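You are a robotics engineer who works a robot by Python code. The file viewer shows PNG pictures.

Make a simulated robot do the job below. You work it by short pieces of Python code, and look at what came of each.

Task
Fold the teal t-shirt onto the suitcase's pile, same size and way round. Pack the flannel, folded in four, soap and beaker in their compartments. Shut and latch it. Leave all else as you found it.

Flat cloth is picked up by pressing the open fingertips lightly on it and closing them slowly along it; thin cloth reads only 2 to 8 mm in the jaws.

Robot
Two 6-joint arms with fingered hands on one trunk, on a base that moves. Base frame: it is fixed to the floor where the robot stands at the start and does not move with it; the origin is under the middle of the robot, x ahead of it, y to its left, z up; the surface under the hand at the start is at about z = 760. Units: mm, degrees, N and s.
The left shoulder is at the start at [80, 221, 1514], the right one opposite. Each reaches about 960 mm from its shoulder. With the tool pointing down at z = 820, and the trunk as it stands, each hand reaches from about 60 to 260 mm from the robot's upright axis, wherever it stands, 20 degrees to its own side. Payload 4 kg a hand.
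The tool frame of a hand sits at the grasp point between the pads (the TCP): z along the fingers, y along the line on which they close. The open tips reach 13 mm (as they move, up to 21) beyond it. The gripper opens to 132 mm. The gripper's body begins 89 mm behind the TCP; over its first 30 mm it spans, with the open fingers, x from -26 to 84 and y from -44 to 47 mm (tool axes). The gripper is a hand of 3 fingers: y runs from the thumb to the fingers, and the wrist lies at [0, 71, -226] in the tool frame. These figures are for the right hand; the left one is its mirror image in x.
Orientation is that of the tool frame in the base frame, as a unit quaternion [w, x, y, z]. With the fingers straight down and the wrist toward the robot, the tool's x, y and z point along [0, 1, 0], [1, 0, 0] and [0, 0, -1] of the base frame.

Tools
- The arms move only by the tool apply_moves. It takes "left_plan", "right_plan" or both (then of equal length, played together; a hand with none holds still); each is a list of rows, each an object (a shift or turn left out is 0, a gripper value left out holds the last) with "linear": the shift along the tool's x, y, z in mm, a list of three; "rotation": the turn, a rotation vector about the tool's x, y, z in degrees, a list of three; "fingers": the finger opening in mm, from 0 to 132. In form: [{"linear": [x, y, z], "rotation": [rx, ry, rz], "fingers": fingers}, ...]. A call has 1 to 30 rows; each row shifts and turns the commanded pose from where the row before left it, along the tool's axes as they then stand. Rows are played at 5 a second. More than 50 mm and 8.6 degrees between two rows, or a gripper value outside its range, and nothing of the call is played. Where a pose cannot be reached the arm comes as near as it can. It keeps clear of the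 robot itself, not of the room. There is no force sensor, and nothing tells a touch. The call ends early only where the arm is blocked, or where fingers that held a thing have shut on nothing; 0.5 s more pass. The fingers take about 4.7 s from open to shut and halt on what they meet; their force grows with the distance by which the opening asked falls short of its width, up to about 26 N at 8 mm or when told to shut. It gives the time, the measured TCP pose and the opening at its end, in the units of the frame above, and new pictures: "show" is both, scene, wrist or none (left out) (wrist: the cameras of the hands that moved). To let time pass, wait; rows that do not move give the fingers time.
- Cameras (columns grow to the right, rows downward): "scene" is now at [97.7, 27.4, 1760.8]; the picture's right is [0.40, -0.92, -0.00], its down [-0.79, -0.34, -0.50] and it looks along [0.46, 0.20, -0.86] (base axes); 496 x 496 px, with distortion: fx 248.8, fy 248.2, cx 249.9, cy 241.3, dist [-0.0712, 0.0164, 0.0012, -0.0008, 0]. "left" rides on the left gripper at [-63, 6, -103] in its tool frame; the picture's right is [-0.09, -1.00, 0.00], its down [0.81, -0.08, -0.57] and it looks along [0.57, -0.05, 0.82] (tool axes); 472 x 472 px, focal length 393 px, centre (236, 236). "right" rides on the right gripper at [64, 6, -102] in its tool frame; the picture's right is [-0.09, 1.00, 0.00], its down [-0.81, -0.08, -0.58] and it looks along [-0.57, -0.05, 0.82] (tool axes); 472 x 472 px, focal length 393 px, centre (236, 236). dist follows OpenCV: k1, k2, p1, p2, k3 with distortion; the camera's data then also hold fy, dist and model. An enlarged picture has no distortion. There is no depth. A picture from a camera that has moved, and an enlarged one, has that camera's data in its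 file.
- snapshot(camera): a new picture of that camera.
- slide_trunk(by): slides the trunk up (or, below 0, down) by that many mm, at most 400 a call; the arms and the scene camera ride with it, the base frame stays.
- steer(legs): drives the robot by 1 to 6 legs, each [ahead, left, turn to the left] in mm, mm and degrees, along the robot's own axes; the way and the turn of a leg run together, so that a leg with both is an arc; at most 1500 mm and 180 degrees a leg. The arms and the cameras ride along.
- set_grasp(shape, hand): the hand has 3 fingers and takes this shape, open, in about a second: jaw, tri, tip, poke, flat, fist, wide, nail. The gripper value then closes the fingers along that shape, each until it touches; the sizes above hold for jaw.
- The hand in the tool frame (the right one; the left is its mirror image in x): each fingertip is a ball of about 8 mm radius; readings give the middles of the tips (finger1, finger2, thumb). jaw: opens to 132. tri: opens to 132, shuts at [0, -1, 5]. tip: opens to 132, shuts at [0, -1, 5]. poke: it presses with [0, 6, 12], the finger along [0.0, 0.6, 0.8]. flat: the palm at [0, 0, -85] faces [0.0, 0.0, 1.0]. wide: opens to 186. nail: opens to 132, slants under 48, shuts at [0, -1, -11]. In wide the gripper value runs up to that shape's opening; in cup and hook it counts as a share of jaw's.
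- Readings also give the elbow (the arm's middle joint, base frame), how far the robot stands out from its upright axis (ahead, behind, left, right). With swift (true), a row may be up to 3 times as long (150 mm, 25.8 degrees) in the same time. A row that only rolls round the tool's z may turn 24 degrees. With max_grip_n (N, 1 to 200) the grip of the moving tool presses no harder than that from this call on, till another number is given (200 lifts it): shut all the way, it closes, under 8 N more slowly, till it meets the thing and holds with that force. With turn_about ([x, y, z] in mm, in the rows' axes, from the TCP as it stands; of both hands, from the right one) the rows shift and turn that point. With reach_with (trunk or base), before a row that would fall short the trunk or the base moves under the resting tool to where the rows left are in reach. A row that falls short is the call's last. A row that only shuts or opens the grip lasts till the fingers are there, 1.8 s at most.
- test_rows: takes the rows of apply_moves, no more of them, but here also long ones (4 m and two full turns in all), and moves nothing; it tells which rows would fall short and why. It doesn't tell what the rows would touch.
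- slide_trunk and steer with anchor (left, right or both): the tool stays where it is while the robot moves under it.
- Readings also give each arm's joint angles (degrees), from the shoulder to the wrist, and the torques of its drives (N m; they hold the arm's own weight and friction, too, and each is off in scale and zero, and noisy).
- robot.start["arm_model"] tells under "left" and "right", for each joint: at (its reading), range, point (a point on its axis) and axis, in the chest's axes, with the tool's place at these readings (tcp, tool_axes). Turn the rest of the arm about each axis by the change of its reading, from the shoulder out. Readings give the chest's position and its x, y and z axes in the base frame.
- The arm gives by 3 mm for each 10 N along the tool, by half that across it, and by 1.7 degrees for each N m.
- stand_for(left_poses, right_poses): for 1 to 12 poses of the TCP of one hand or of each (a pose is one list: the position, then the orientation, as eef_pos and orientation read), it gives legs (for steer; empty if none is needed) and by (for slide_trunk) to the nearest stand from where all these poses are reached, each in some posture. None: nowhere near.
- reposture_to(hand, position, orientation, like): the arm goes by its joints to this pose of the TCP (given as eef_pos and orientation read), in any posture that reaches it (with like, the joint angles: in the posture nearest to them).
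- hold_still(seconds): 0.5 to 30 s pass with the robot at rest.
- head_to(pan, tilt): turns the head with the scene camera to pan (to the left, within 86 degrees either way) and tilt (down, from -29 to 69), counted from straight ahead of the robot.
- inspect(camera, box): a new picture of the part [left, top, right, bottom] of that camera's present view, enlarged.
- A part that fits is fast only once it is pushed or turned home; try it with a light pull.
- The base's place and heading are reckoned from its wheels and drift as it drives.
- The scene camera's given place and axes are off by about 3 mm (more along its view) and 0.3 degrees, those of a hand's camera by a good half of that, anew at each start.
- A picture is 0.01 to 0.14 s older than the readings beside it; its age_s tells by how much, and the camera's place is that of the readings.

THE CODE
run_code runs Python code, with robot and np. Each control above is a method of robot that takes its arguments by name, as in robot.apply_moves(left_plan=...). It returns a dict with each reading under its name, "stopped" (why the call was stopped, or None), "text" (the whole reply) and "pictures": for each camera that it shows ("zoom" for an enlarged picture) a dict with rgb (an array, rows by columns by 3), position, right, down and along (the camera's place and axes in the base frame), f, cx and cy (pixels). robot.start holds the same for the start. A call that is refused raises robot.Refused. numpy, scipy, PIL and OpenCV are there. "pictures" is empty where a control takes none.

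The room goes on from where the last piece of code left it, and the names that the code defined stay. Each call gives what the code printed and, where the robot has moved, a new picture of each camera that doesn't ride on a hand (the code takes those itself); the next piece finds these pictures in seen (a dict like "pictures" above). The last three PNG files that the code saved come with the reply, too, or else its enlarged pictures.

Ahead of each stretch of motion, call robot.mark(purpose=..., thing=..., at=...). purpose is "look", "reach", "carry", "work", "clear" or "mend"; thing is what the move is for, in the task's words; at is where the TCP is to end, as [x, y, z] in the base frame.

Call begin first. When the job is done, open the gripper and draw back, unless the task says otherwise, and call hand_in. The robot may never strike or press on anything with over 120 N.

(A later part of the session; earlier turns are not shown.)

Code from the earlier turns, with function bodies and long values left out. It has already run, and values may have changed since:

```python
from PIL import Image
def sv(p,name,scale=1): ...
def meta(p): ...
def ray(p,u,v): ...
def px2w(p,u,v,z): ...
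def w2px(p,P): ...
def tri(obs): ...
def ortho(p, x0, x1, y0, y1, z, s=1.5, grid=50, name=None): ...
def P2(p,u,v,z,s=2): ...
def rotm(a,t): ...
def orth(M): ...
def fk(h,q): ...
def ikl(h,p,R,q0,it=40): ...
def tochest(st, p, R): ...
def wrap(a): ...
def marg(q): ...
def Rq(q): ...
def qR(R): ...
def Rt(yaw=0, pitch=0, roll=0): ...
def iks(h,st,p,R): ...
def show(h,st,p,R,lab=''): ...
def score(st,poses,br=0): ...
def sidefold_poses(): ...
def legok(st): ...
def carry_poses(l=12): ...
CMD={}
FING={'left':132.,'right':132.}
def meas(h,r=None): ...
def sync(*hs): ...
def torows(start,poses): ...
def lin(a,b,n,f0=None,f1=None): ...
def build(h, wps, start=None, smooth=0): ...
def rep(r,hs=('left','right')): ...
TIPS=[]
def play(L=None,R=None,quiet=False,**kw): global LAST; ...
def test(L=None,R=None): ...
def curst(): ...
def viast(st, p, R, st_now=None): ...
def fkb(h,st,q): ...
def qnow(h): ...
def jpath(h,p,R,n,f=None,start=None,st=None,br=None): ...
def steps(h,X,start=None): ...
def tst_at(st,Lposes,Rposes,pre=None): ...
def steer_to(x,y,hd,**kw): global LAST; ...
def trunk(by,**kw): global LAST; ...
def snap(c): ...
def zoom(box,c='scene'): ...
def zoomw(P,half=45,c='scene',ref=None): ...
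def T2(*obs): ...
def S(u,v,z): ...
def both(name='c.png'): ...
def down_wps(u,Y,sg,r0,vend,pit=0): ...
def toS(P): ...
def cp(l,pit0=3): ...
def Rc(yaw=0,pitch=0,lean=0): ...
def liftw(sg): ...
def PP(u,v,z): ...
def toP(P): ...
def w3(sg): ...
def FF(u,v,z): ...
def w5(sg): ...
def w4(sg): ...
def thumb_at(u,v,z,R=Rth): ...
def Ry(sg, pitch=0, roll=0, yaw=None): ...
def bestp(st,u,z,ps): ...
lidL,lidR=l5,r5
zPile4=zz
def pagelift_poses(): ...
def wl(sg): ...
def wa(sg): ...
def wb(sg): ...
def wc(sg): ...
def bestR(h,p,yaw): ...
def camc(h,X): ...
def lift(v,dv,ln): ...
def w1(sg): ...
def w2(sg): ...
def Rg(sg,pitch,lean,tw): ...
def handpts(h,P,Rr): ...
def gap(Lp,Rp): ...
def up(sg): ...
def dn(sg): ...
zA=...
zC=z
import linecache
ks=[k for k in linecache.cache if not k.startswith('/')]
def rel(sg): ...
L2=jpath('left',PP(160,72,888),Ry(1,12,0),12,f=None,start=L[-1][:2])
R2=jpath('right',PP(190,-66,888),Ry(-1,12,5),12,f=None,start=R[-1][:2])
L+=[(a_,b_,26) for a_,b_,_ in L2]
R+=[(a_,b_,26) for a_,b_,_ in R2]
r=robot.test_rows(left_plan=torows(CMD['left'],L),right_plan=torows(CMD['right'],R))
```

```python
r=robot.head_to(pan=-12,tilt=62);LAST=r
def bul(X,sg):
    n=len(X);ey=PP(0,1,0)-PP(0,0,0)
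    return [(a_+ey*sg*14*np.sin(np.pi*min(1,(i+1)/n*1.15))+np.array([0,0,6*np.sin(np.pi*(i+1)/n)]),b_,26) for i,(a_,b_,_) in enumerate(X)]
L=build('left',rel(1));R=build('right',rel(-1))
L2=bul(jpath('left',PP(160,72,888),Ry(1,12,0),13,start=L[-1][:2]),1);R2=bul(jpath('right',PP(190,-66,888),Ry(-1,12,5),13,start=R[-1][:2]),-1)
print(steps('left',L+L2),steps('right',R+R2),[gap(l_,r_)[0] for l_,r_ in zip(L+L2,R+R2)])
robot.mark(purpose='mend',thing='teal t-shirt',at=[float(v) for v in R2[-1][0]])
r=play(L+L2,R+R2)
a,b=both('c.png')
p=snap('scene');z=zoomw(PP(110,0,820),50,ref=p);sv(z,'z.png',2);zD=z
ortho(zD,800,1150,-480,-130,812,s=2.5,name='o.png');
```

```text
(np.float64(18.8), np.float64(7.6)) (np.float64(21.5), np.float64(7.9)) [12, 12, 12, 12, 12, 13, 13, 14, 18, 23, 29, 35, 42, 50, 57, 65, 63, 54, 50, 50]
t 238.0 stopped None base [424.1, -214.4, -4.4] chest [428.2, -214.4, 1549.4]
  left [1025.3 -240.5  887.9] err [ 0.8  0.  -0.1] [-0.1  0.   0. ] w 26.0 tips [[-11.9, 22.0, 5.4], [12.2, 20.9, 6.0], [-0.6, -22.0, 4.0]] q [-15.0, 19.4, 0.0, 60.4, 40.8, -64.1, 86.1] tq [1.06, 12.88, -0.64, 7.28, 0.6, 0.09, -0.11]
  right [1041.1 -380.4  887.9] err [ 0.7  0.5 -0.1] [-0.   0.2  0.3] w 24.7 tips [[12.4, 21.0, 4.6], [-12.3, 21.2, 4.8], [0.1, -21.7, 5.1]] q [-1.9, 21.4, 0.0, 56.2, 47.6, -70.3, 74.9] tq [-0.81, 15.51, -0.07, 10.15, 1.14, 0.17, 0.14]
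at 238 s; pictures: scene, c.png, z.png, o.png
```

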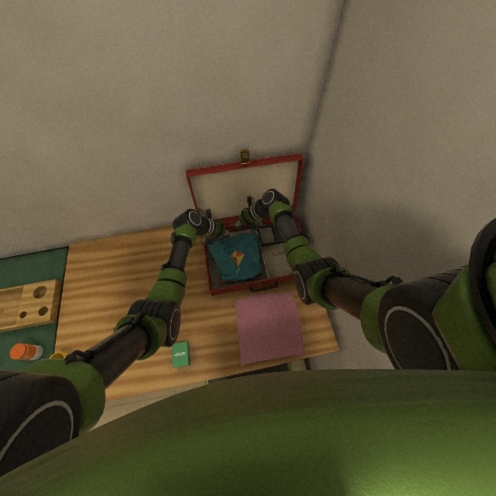

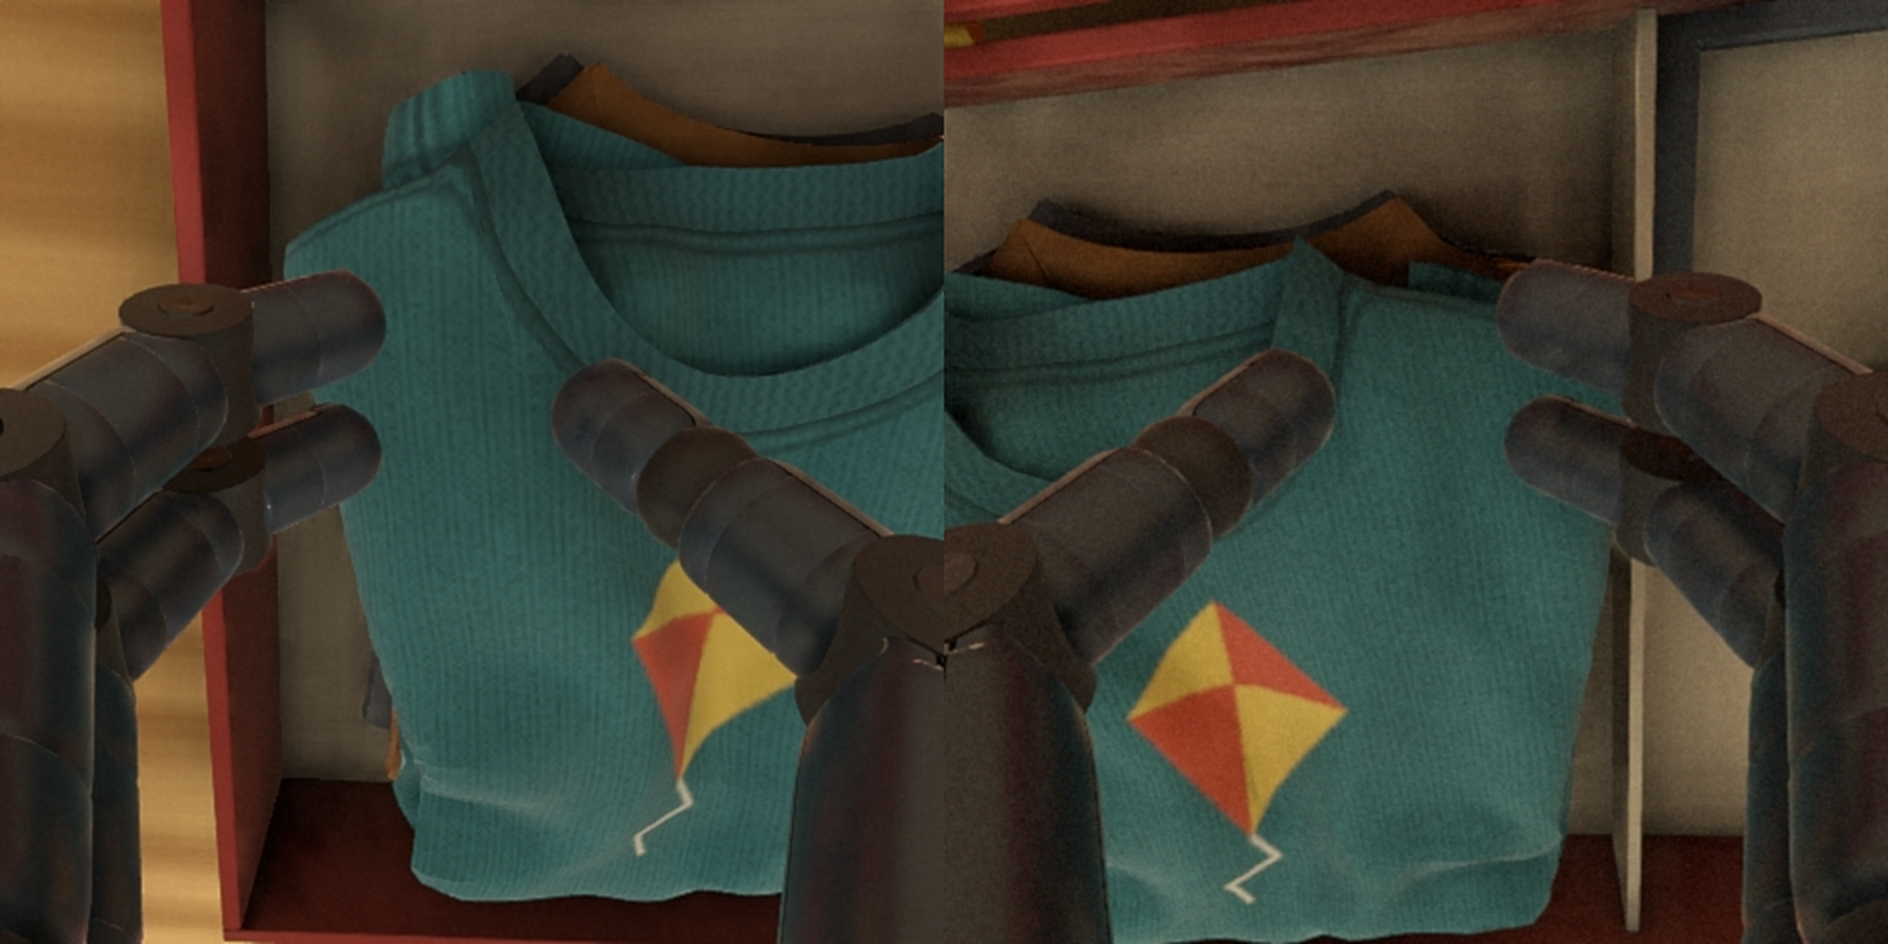

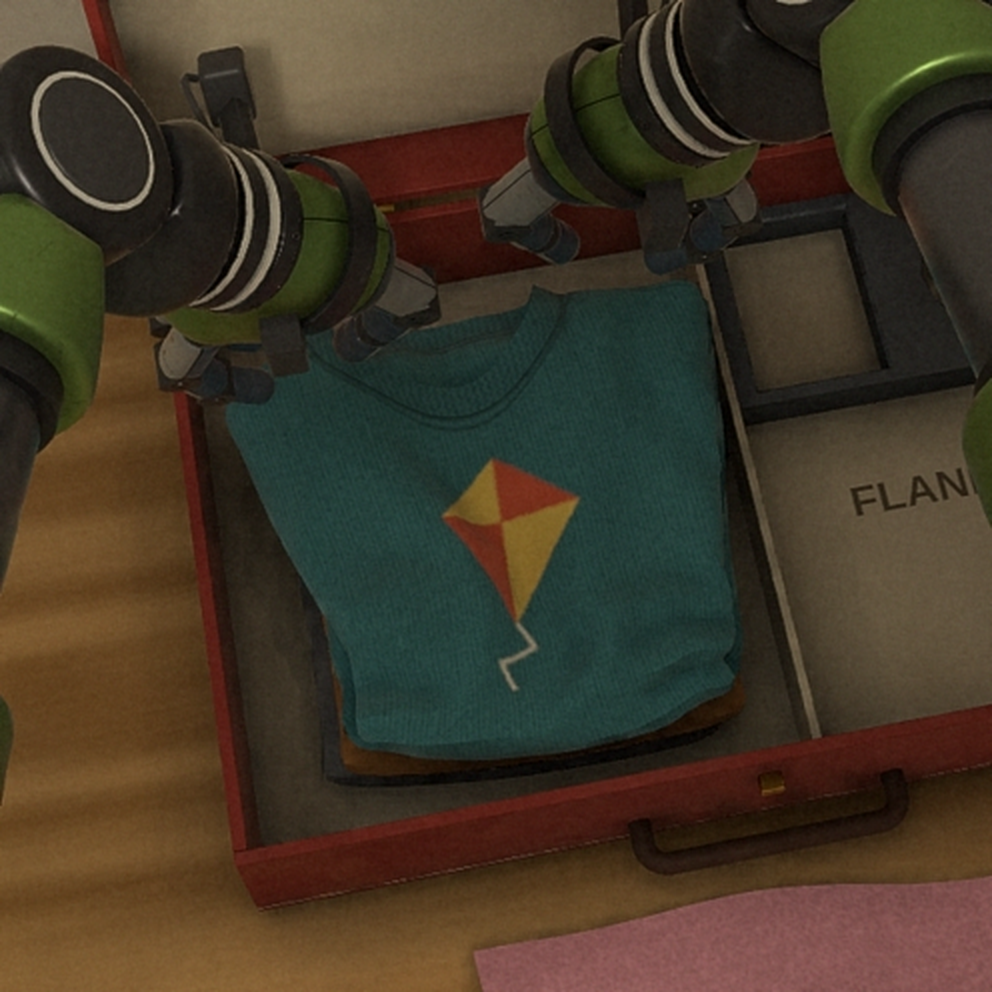

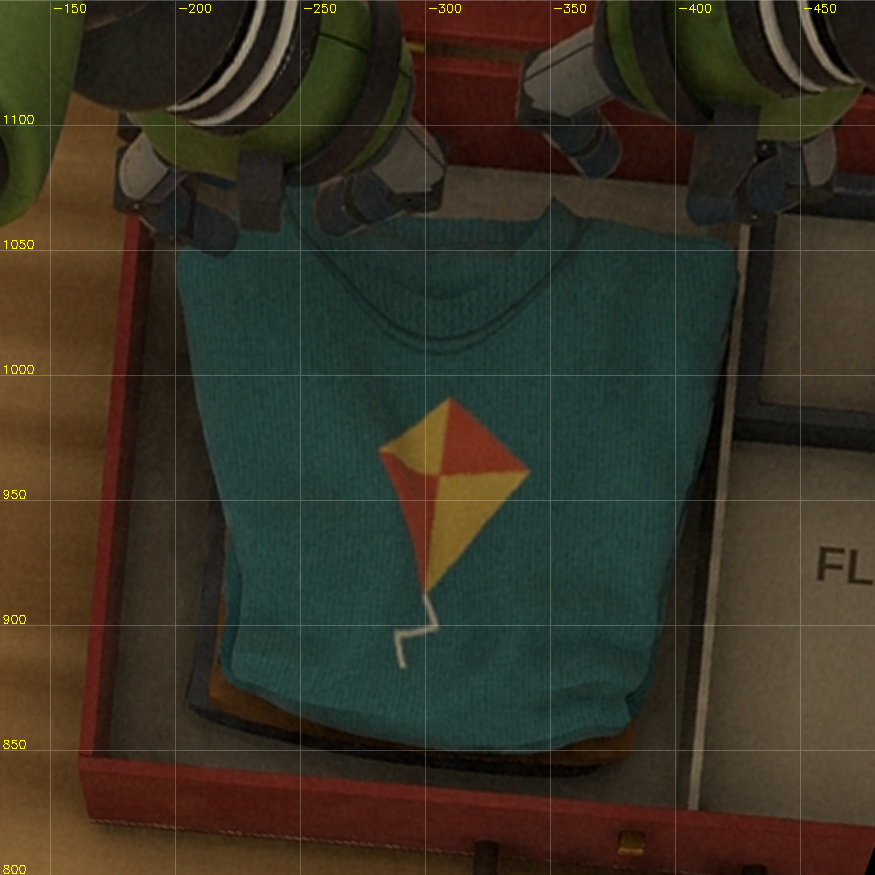

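```python
for lab,A,cam,B in [('collarR tip',(533,286),b,(1298-944,237)),('collarR seam',(567,294),b,(1345-944,283)),('kite top',(492,460),b,(1214-944,601)),('kite R',(580,497),b,(1348-944,711)),('kite L',(441,517),b,(1128-944,718)),('kite L',(441,517),a,(632,640)),('string',(515,690),a,(640,853)),('string',(515,690),b,(1252-944,902)),('neck',(462,418),a,(745,432)),('shL',(226,410),a,(286,247))]:
    X,e=T2((zD,*A),(cam,*B));print(lab,toP(X),X[2],e)
X,e=T2((zC,428,330),(b,1298-944,237),(zD,533,286));print(toP(X),X[2],e)
X,e=T2((zC,233,590),(a,470,140));print('L collar seam',toP(X),X[2],e)
zr=zoom([150,90,330,270],'right');sv(zr,'a.png',2)
zl=zoom([130,20,330,220],'left');sv(zl,'b.png',2)
```

```text
collarR tip [214.4 -33.3] 817.1 0.1
collarR seam [203.9 -45.9] 824.2 3.5
kite top [124.7   0. ] 828.8 0.4
kite R [ 95.8 -34.2] 837.8 0.1
kite L [96.2 25.9] 841.0 0.2
kite L [94.4 26.2] 844.7 0.7
string [15.   8.2] 836.0 0.8
string [16.2  7.6] 833.1 0.2
neck [145.3   8.4] 834.6 3.2
shL [175.6 112.9] 820.3 1.8
[214. -33.] 815.0 1.3
L collar seam [199.7  82.4] 821.6 18.0
at 238 s; pictures: a.png, b.png
```

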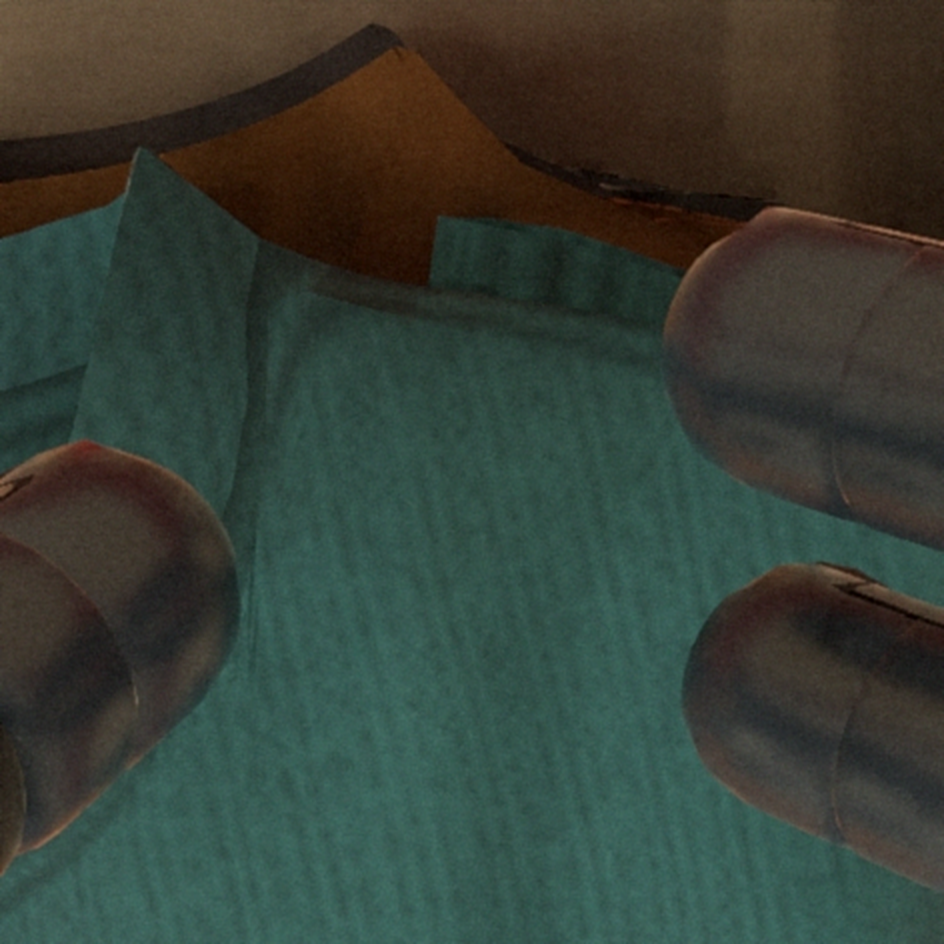

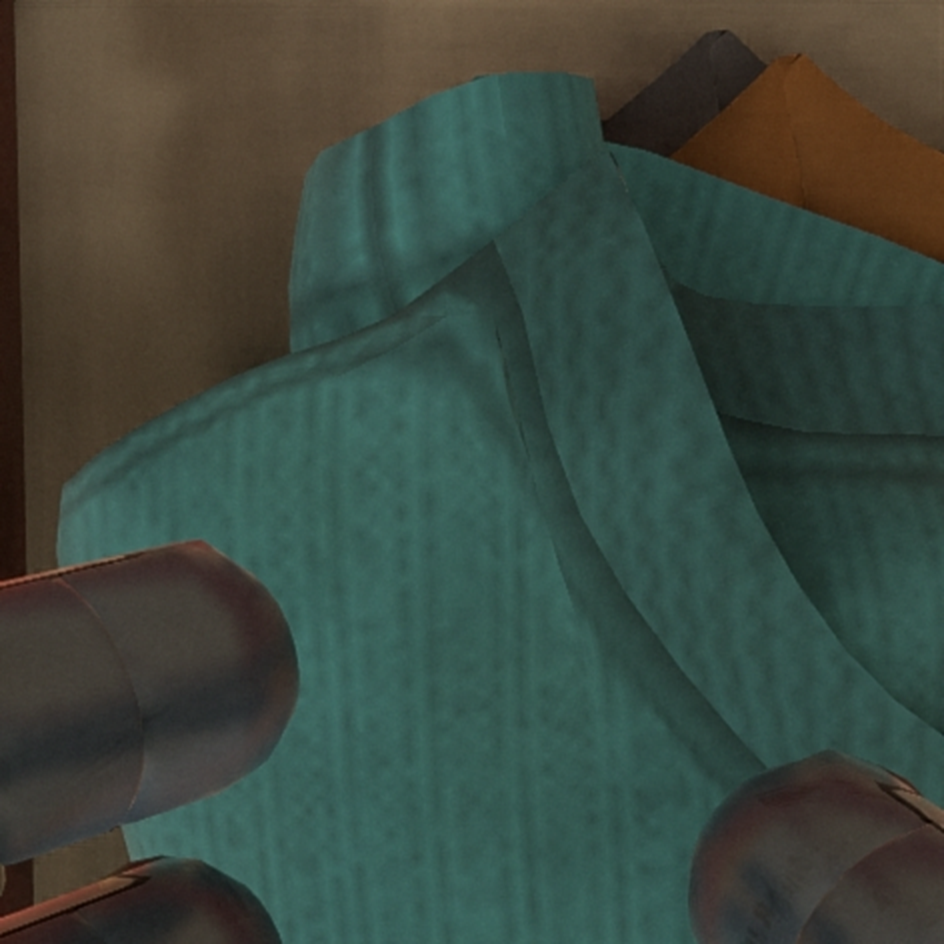

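```python
L=build('left',[(3,PP(158,67,852),Ry(1,7,0),26),(3,PP(158,66,835),None,26),(7,PP(158,59,834.5),None,0),(2,None,None,0)])
R=build('right',[(3,PP(183,-63,848),Ry(-1,6,2),26),(3,PP(183,-63,830.5),None,26),(7,PP(183,-56,830),None,0),(2,None,None,0)])
print([gap(l_,r_) for l_,r_ in zip(L,R)][::3])
r=robot.test_rows(left_plan=torows(CMD['left'],L),right_plan=torows(CMD['right'],R));print(r['text'])
if 'every row is in reach' in r['text']:
    robot.mark(purpose='mend',thing='teal t-shirt',at=[float(v) for v in R[-1][0]])
    r=play(L,R)
    a,b=both('c.png')
    p=snap('scene');z=zoomw(PP(110,0,820),50,ref=p);sv(z,'z.png',2);zE=z
```

```text
[(46, 5, 5), (39, 5, 5), (36, 5, 5), (31, 5, 5), (26, 5, 5)]
every row is in reach
left fingertips at the last pose, as now bent (base frame): [[1036.0, -233.0, 831.0], [1013.0, -231.0, 827.0], [1020.0, -275.0, 830.0]]
right fingertips at the last pose, as now bent (base frame): [[1045.0, -391.0, 826.0], [1021.0, -389.0, 824.0], [1037.0, -347.0, 826.0]]
t 241.2 stopped None base [424.1, -214.4, -4.4] chest [427.4, -214.4, 1549.4]
  left [1022.3 -253.2  834. ] err [ 1.1  0.1 -0.5] [-0.1  0.1  0.1] w 14.2 tips [[-11.8, 9.2, 1.7], [11.6, 10.7, 3.2], [-1.0, -7.6, -0.2]] q [-15.9, 30.0, 0.0, 33.9, 46.5, -55.7, 77.8] tq [0.69, 15.06, -0.87, 5.87, 0.62, -0.12, -0.12]
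  right [1035.8 -370.4  829.7] err [ 1.4 -0.2 -0.3] [-0.1  0.  -0.1] w 3.6 tips [[11.8, 3.6, 1.6], [-12.2, 4.7, 2.2], [-0.3, 0.1, -0.7]] q [-4.1, 34.0, 0.0, 25.4, 49.4, -60.0, 67.1] tq [-1.62, 17.31, -0.33, 7.27, 1.02, 0.0, 0.1]
at 241 s; pictures: scene, c.png, z.png
```

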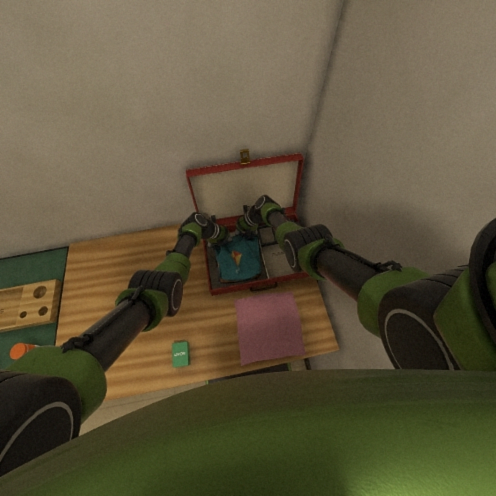

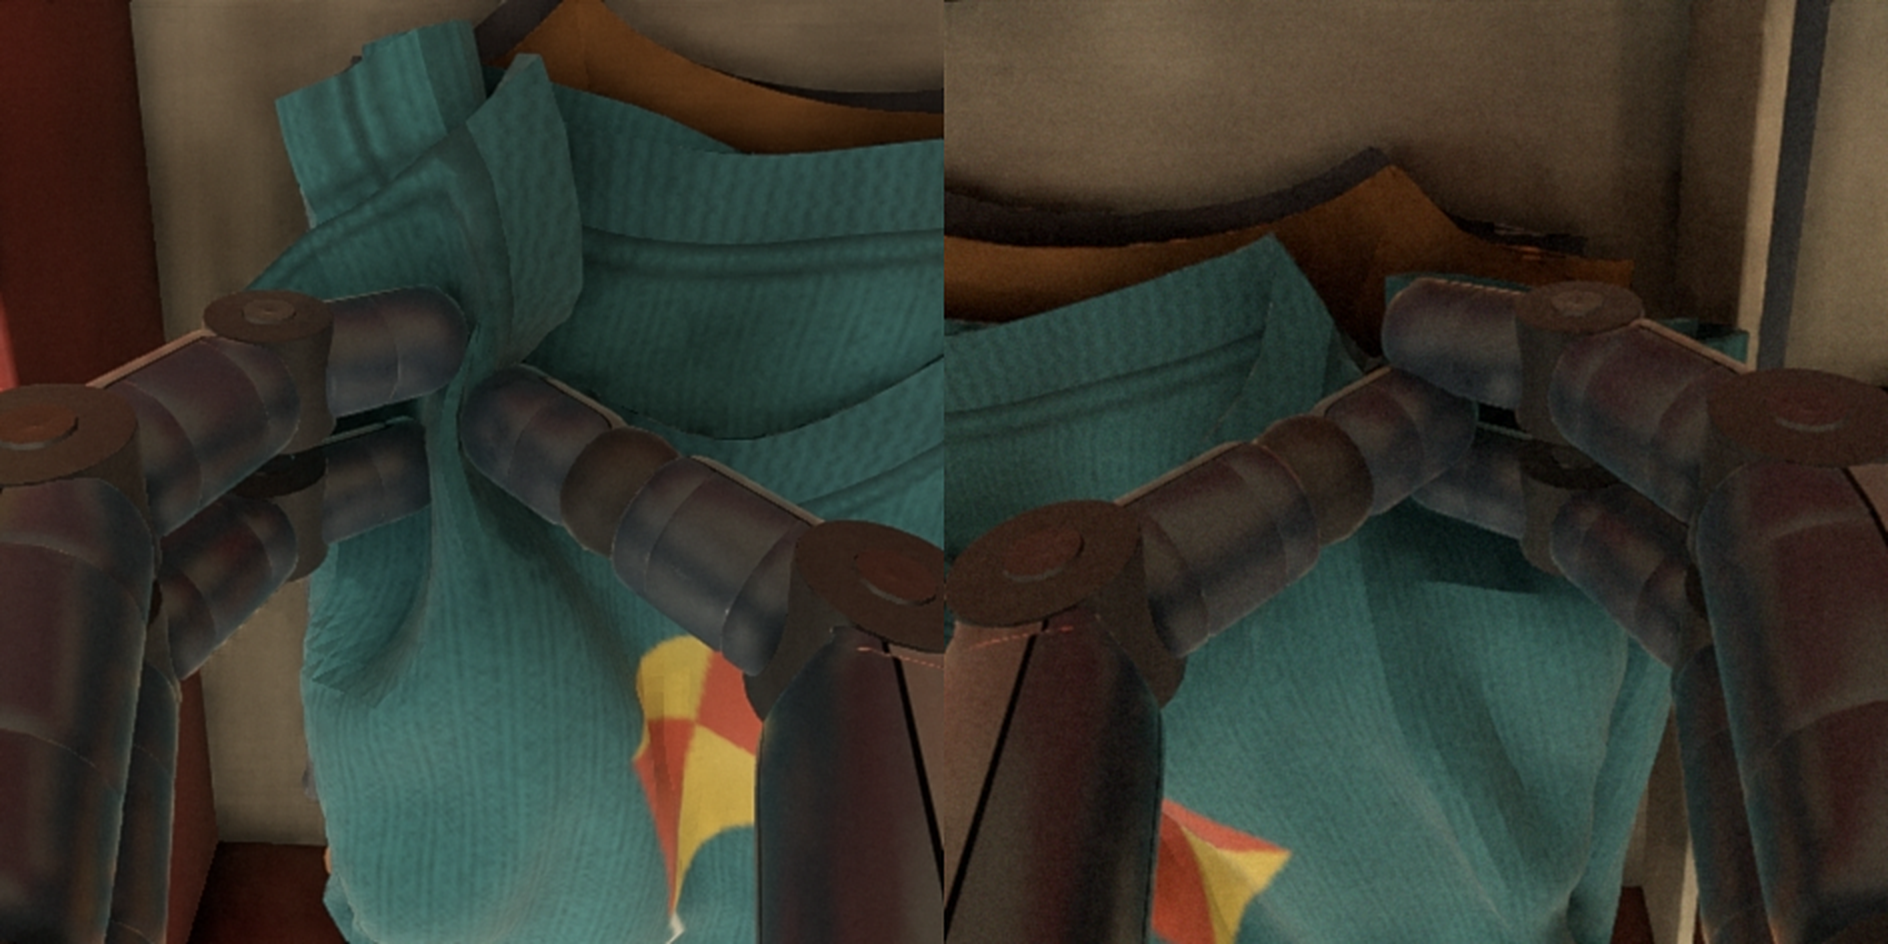

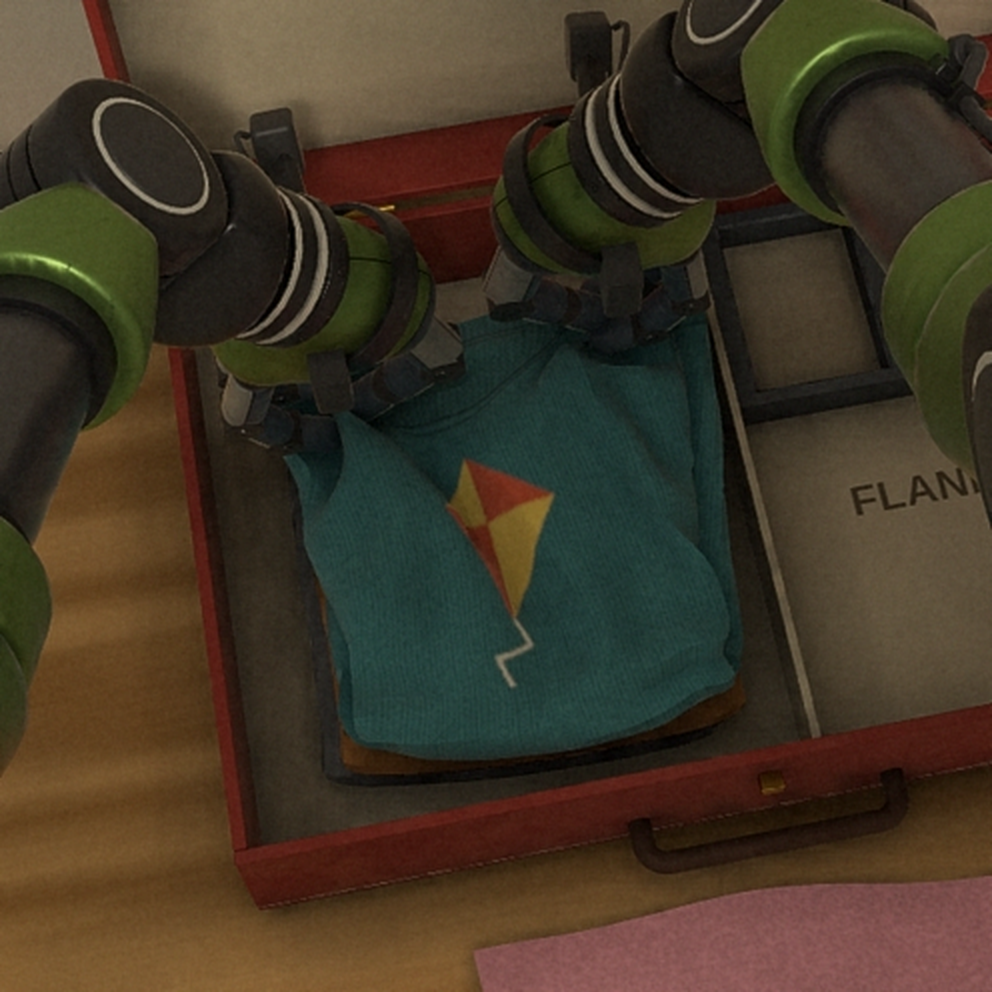

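```python
L=build('left',[(3,PP(155,56,850),None,None)])
R=build('right',[(3,PP(178,-57,852),None,None)])
r=play(L,R)
a,b=both('c.png')
p=snap('scene');z=zoomw(PP(110,0,820),50,ref=p);sv(z,'z.png',2);zE=z
```

```text
t 242.5 stopped None base [424.1, -214.4, -4.4] chest [427.6, -214.3, 1549.4]
  left [1018.6 -256.2  849.2] err [ 0.7 -0.2 -0.8] [-0.2  0.1  0. ] w 13.5 tips [[-11.9, 8.1, 2.8], [12.4, 9.0, 2.4], [-1.0, -7.6, -0.2]] q [-16.3, 26.7, 0.0, 42.6, 44.1, -59.2, 82.6] tq [1.01, 14.59, -0.71, 6.85, 0.49, -0.13, -0.06]
  right [1030.1 -370.   852.4] err [0.8 0.7 0.4] [ 0.   0.  -0.1] w 3.0 tips [[11.9, 3.0, 2.4], [-11.7, 3.2, 2.2], [-0.1, 0.4, -2.5]] q [-4.1, 27.0, 0.0, 42.4, 45.8, -66.6, 75.2] tq [-0.14, 16.59, -0.21, 9.79, 0.79, -0.02, 0.17]
at 243 s; pictures: scene, c.png, z.png
```

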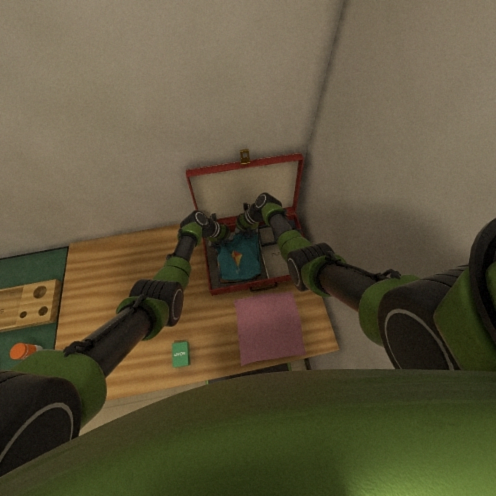

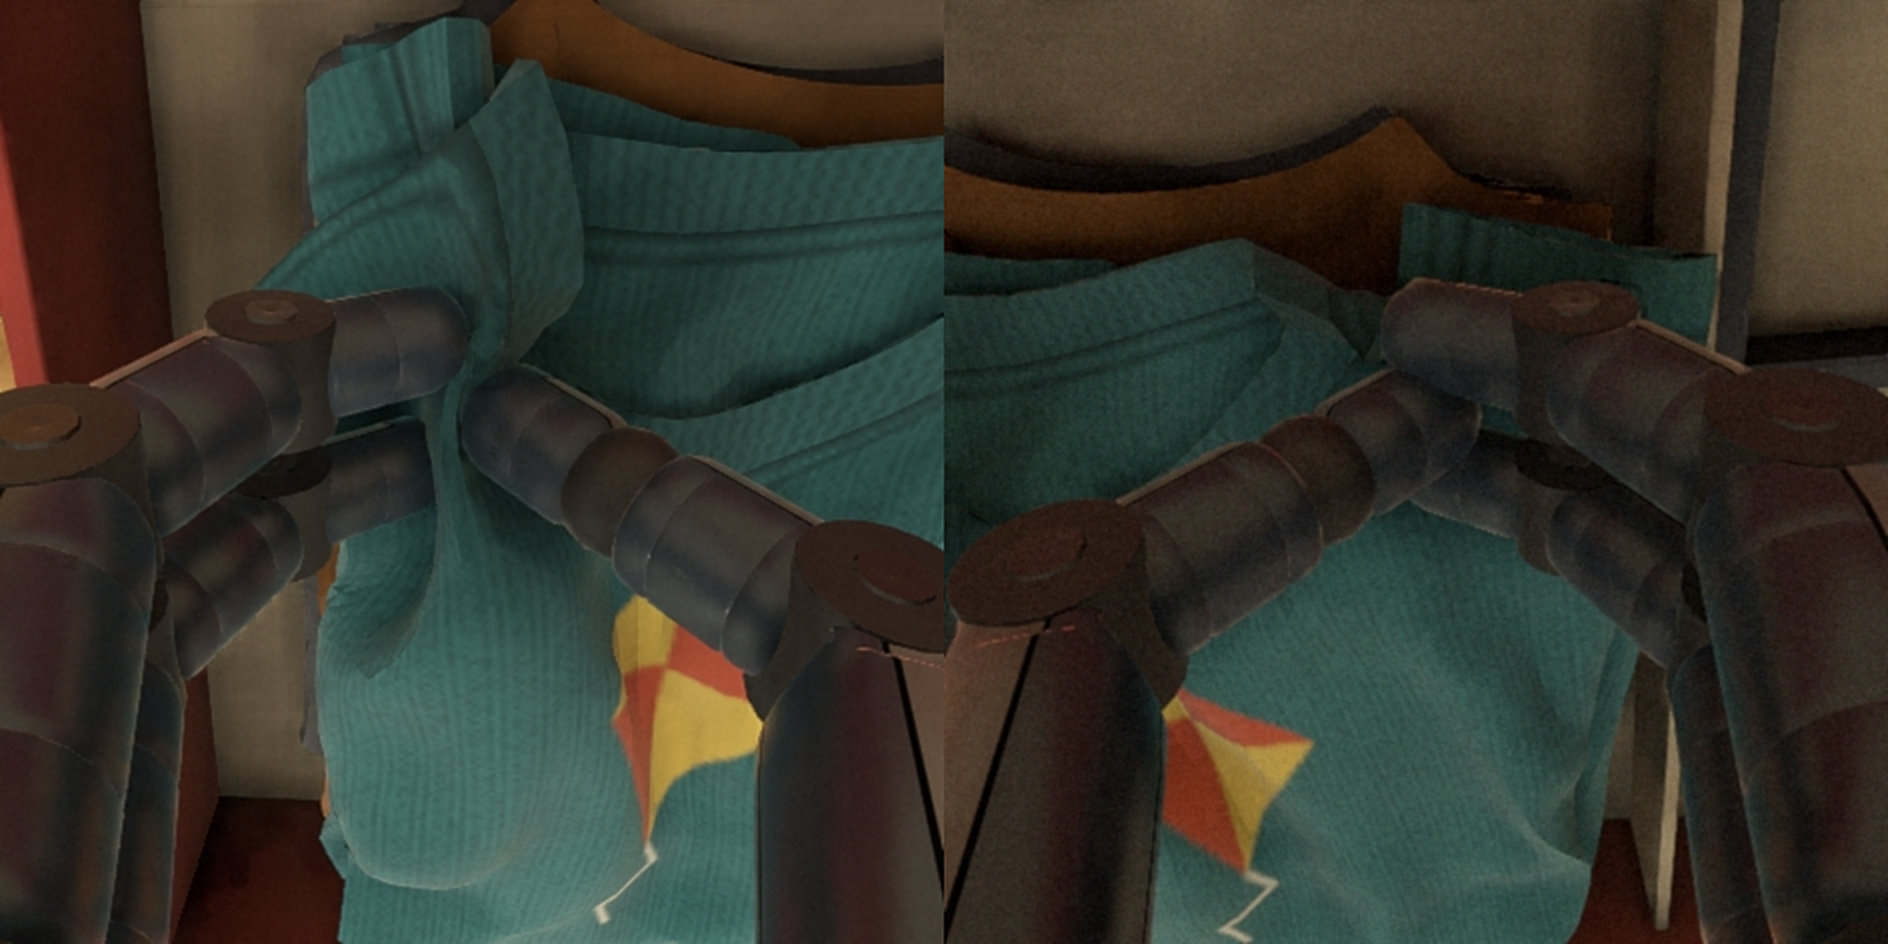

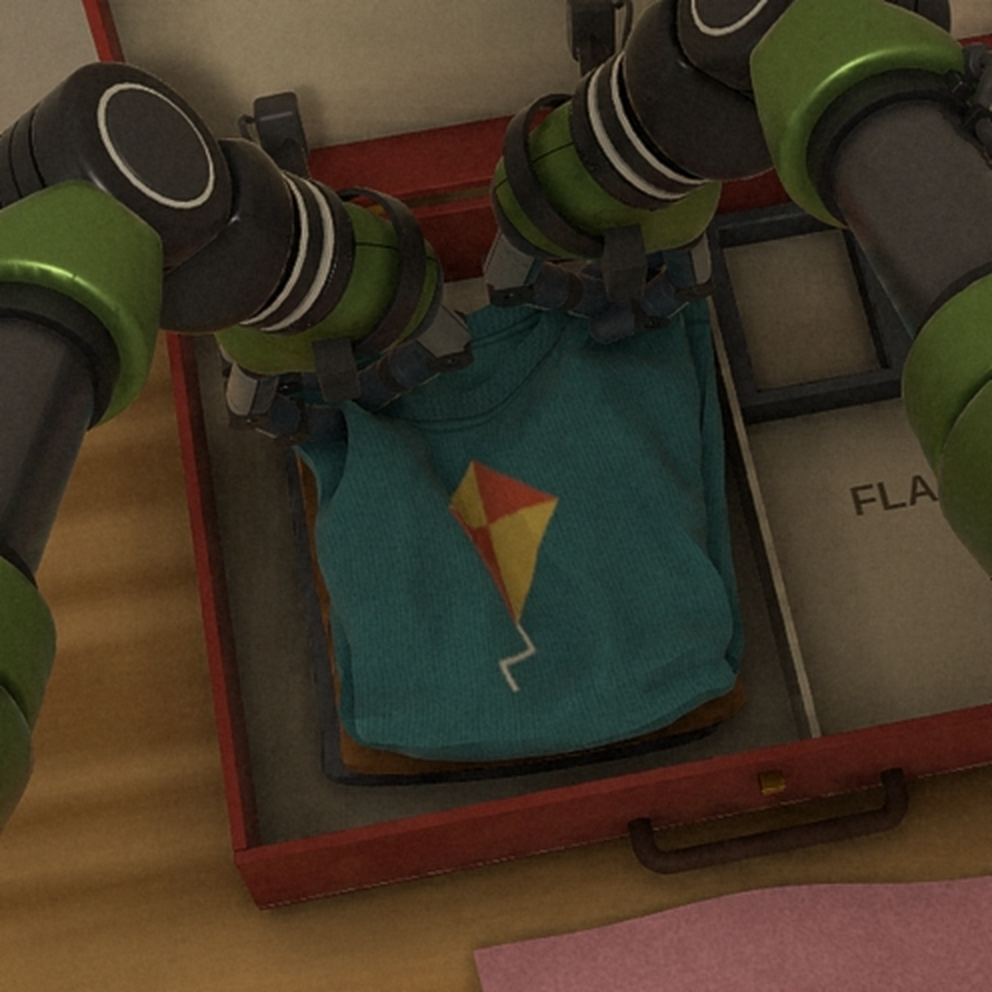

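```python
zr=zoom([130,90,330,290],'right');sv(zr,'a.png',2)
z1=zoomw(PP(175,-45,845),20,ref=p);sv(z1,'b.png',2)
print(T2((zE,545,308),(b,1250-944,240)))
```

```text
(array([1055.9, -348.6,  820.1]), np.float64(12.6))
at 243 s; pictures: a.png, b.png
```

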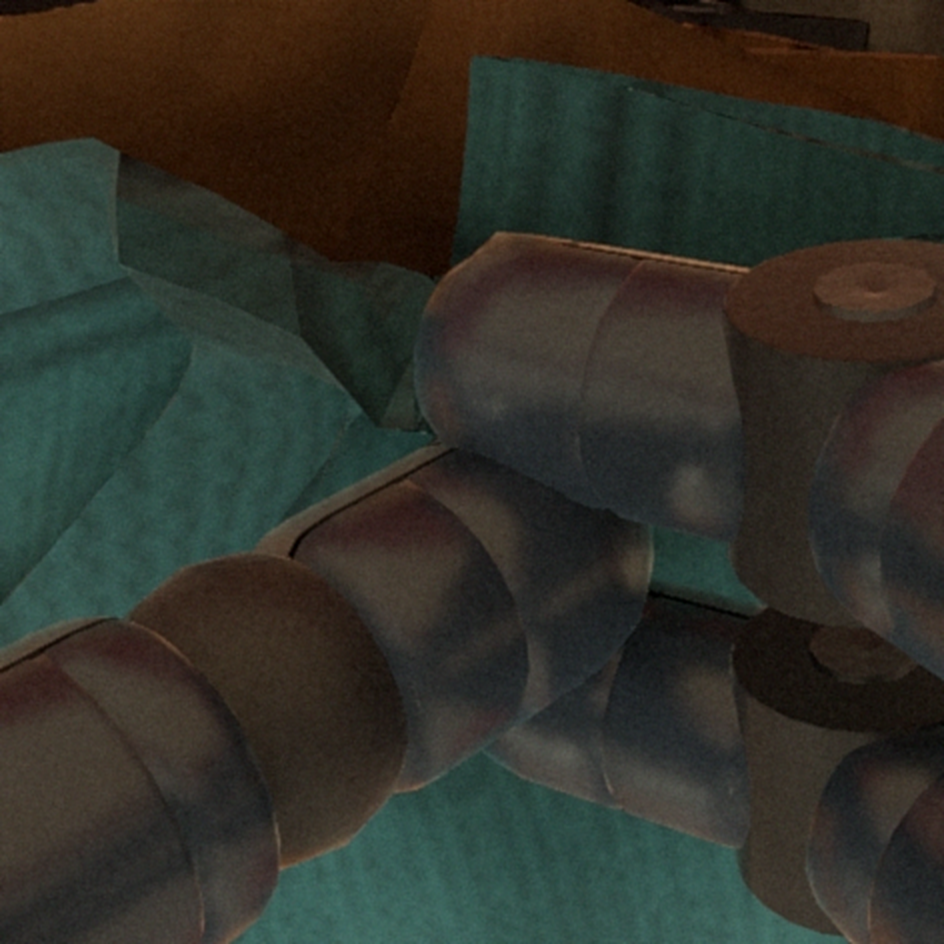

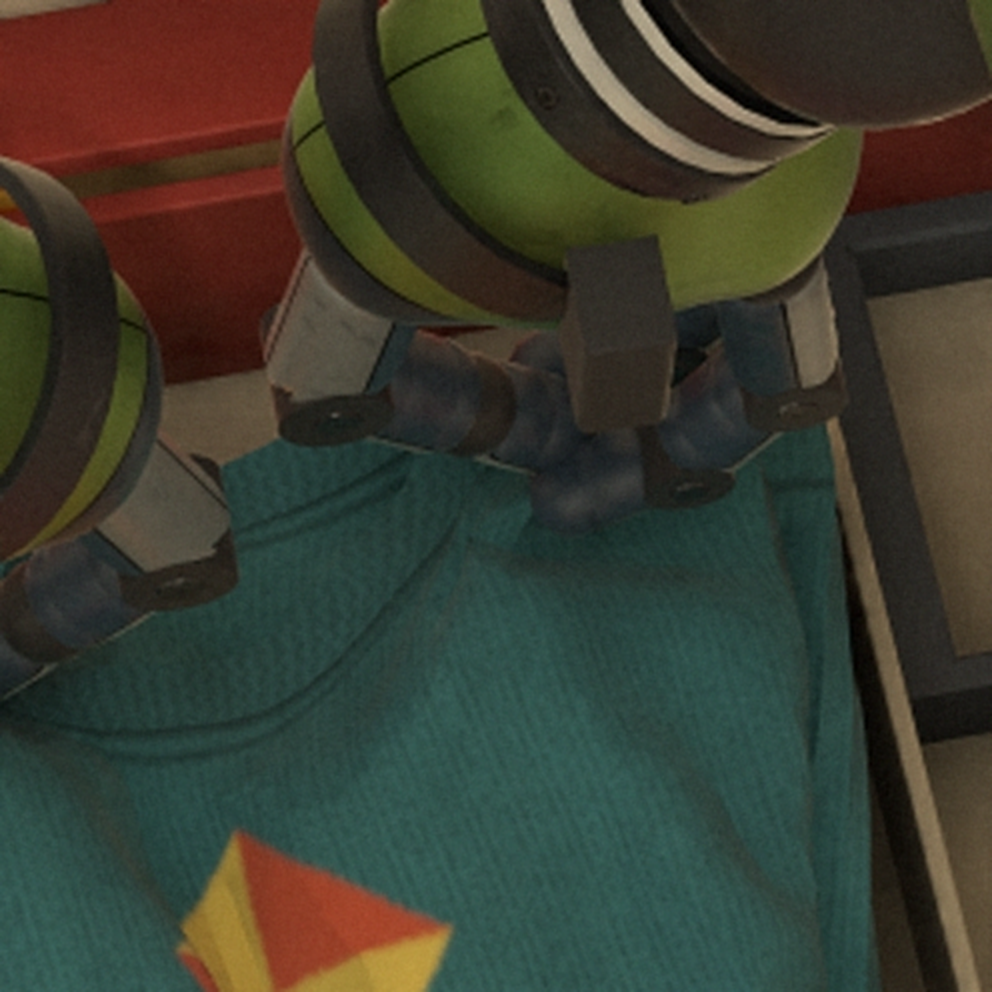

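```python
L=build('left',[(3,PP(160,47,838),Ry(1,7,-3),None),(4,PP(160,51,841),None,24),(3,PP(160,58,878),Ry(1,10,-3),30),(4,PP(130,105,925),Ry(1,16,-6),40)])
R=build('right',[(3,PP(176,-66,880),Ry(-1,10,4),12),(4,PP(165,-95,915),Ry(-1,14,6),30),(7,PP(130,-135,925),Ry(-1,16,6),40)])
print([gap(l_,r_)[0] for l_,r_ in zip(L,R)],steps('left',L),steps('right',R))
r=robot.test_rows(left_plan=torows(CMD['left'],L),right_plan=torows(CMD['right'],R));print(r['text'])
if 'every row is in reach' in r['text']:
    robot.mark(purpose='mend',thing='teal t-shirt',at=[float(v) for v in L[2][0]])
    r=play(L,R)
    a,b=both('c.png')
    p=snap('scene');z=zoomw(PP(110,0,820),50,ref=p);sv(z,'z.png',2);zE=z
    ortho(zE,800,1150,-480,-130,818,s=2.5,name='o.png')
```

```text
[25, 31, 30, 37, 45, 54, 64, 69, 76, 85, 100, 115, 132, 149] (np.float64(18.2), np.float64(1.7)) (np.float64(11.7), np.float64(1.5))
every row is in reach
left fingertips at the last pose, as now bent (base frame): [[1012.0, -197.0, 924.0], [989.0, -195.0, 918.0], [998.0, -212.0, 925.0]]
right fingertips at the last pose, as now bent (base frame): [[986.0, -447.0, 927.0], [963.0, -444.0, 920.0], [974.0, -443.0, 928.0]]
t 246.0 stopped None base [424.1, -214.4, -4.4] chest [426.5, -214.3, 1549.4]
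  left [ 998.1 -204.8  924.7] err [ 0.2 -0.1 -0.3] [-0.1  0.3 -0.1] w 40.7 tips [[-12.1, 27.9, 5.4], [11.6, 27.7, 4.9], [0.2, -28.4, 3.7]] q [-9.3, 8.9, 0.0, 78.9, 46.3, -70.5, 83.7] tq [0.73, 10.97, -0.69, 7.19, 0.52, 0.11, -0.11]
  right [ 973.6 -442.7  925.2] err [-0.1  0.7  0.2] [-0.1  0.2  0.3] w 38.2 tips [[11.9, 28.0, 6.8], [-11.6, 27.8, 5.5], [-0.3, -28.8, 5.0]] q [7.4, 7.1, 0.0, 81.4, 48.0, -81.5, 73.9] tq [-0.76, 11.94, -0.34, 10.3, 1.0, 0.21, 0.14]
at 246 s; pictures: scene, c.png, z.png, o.png
```

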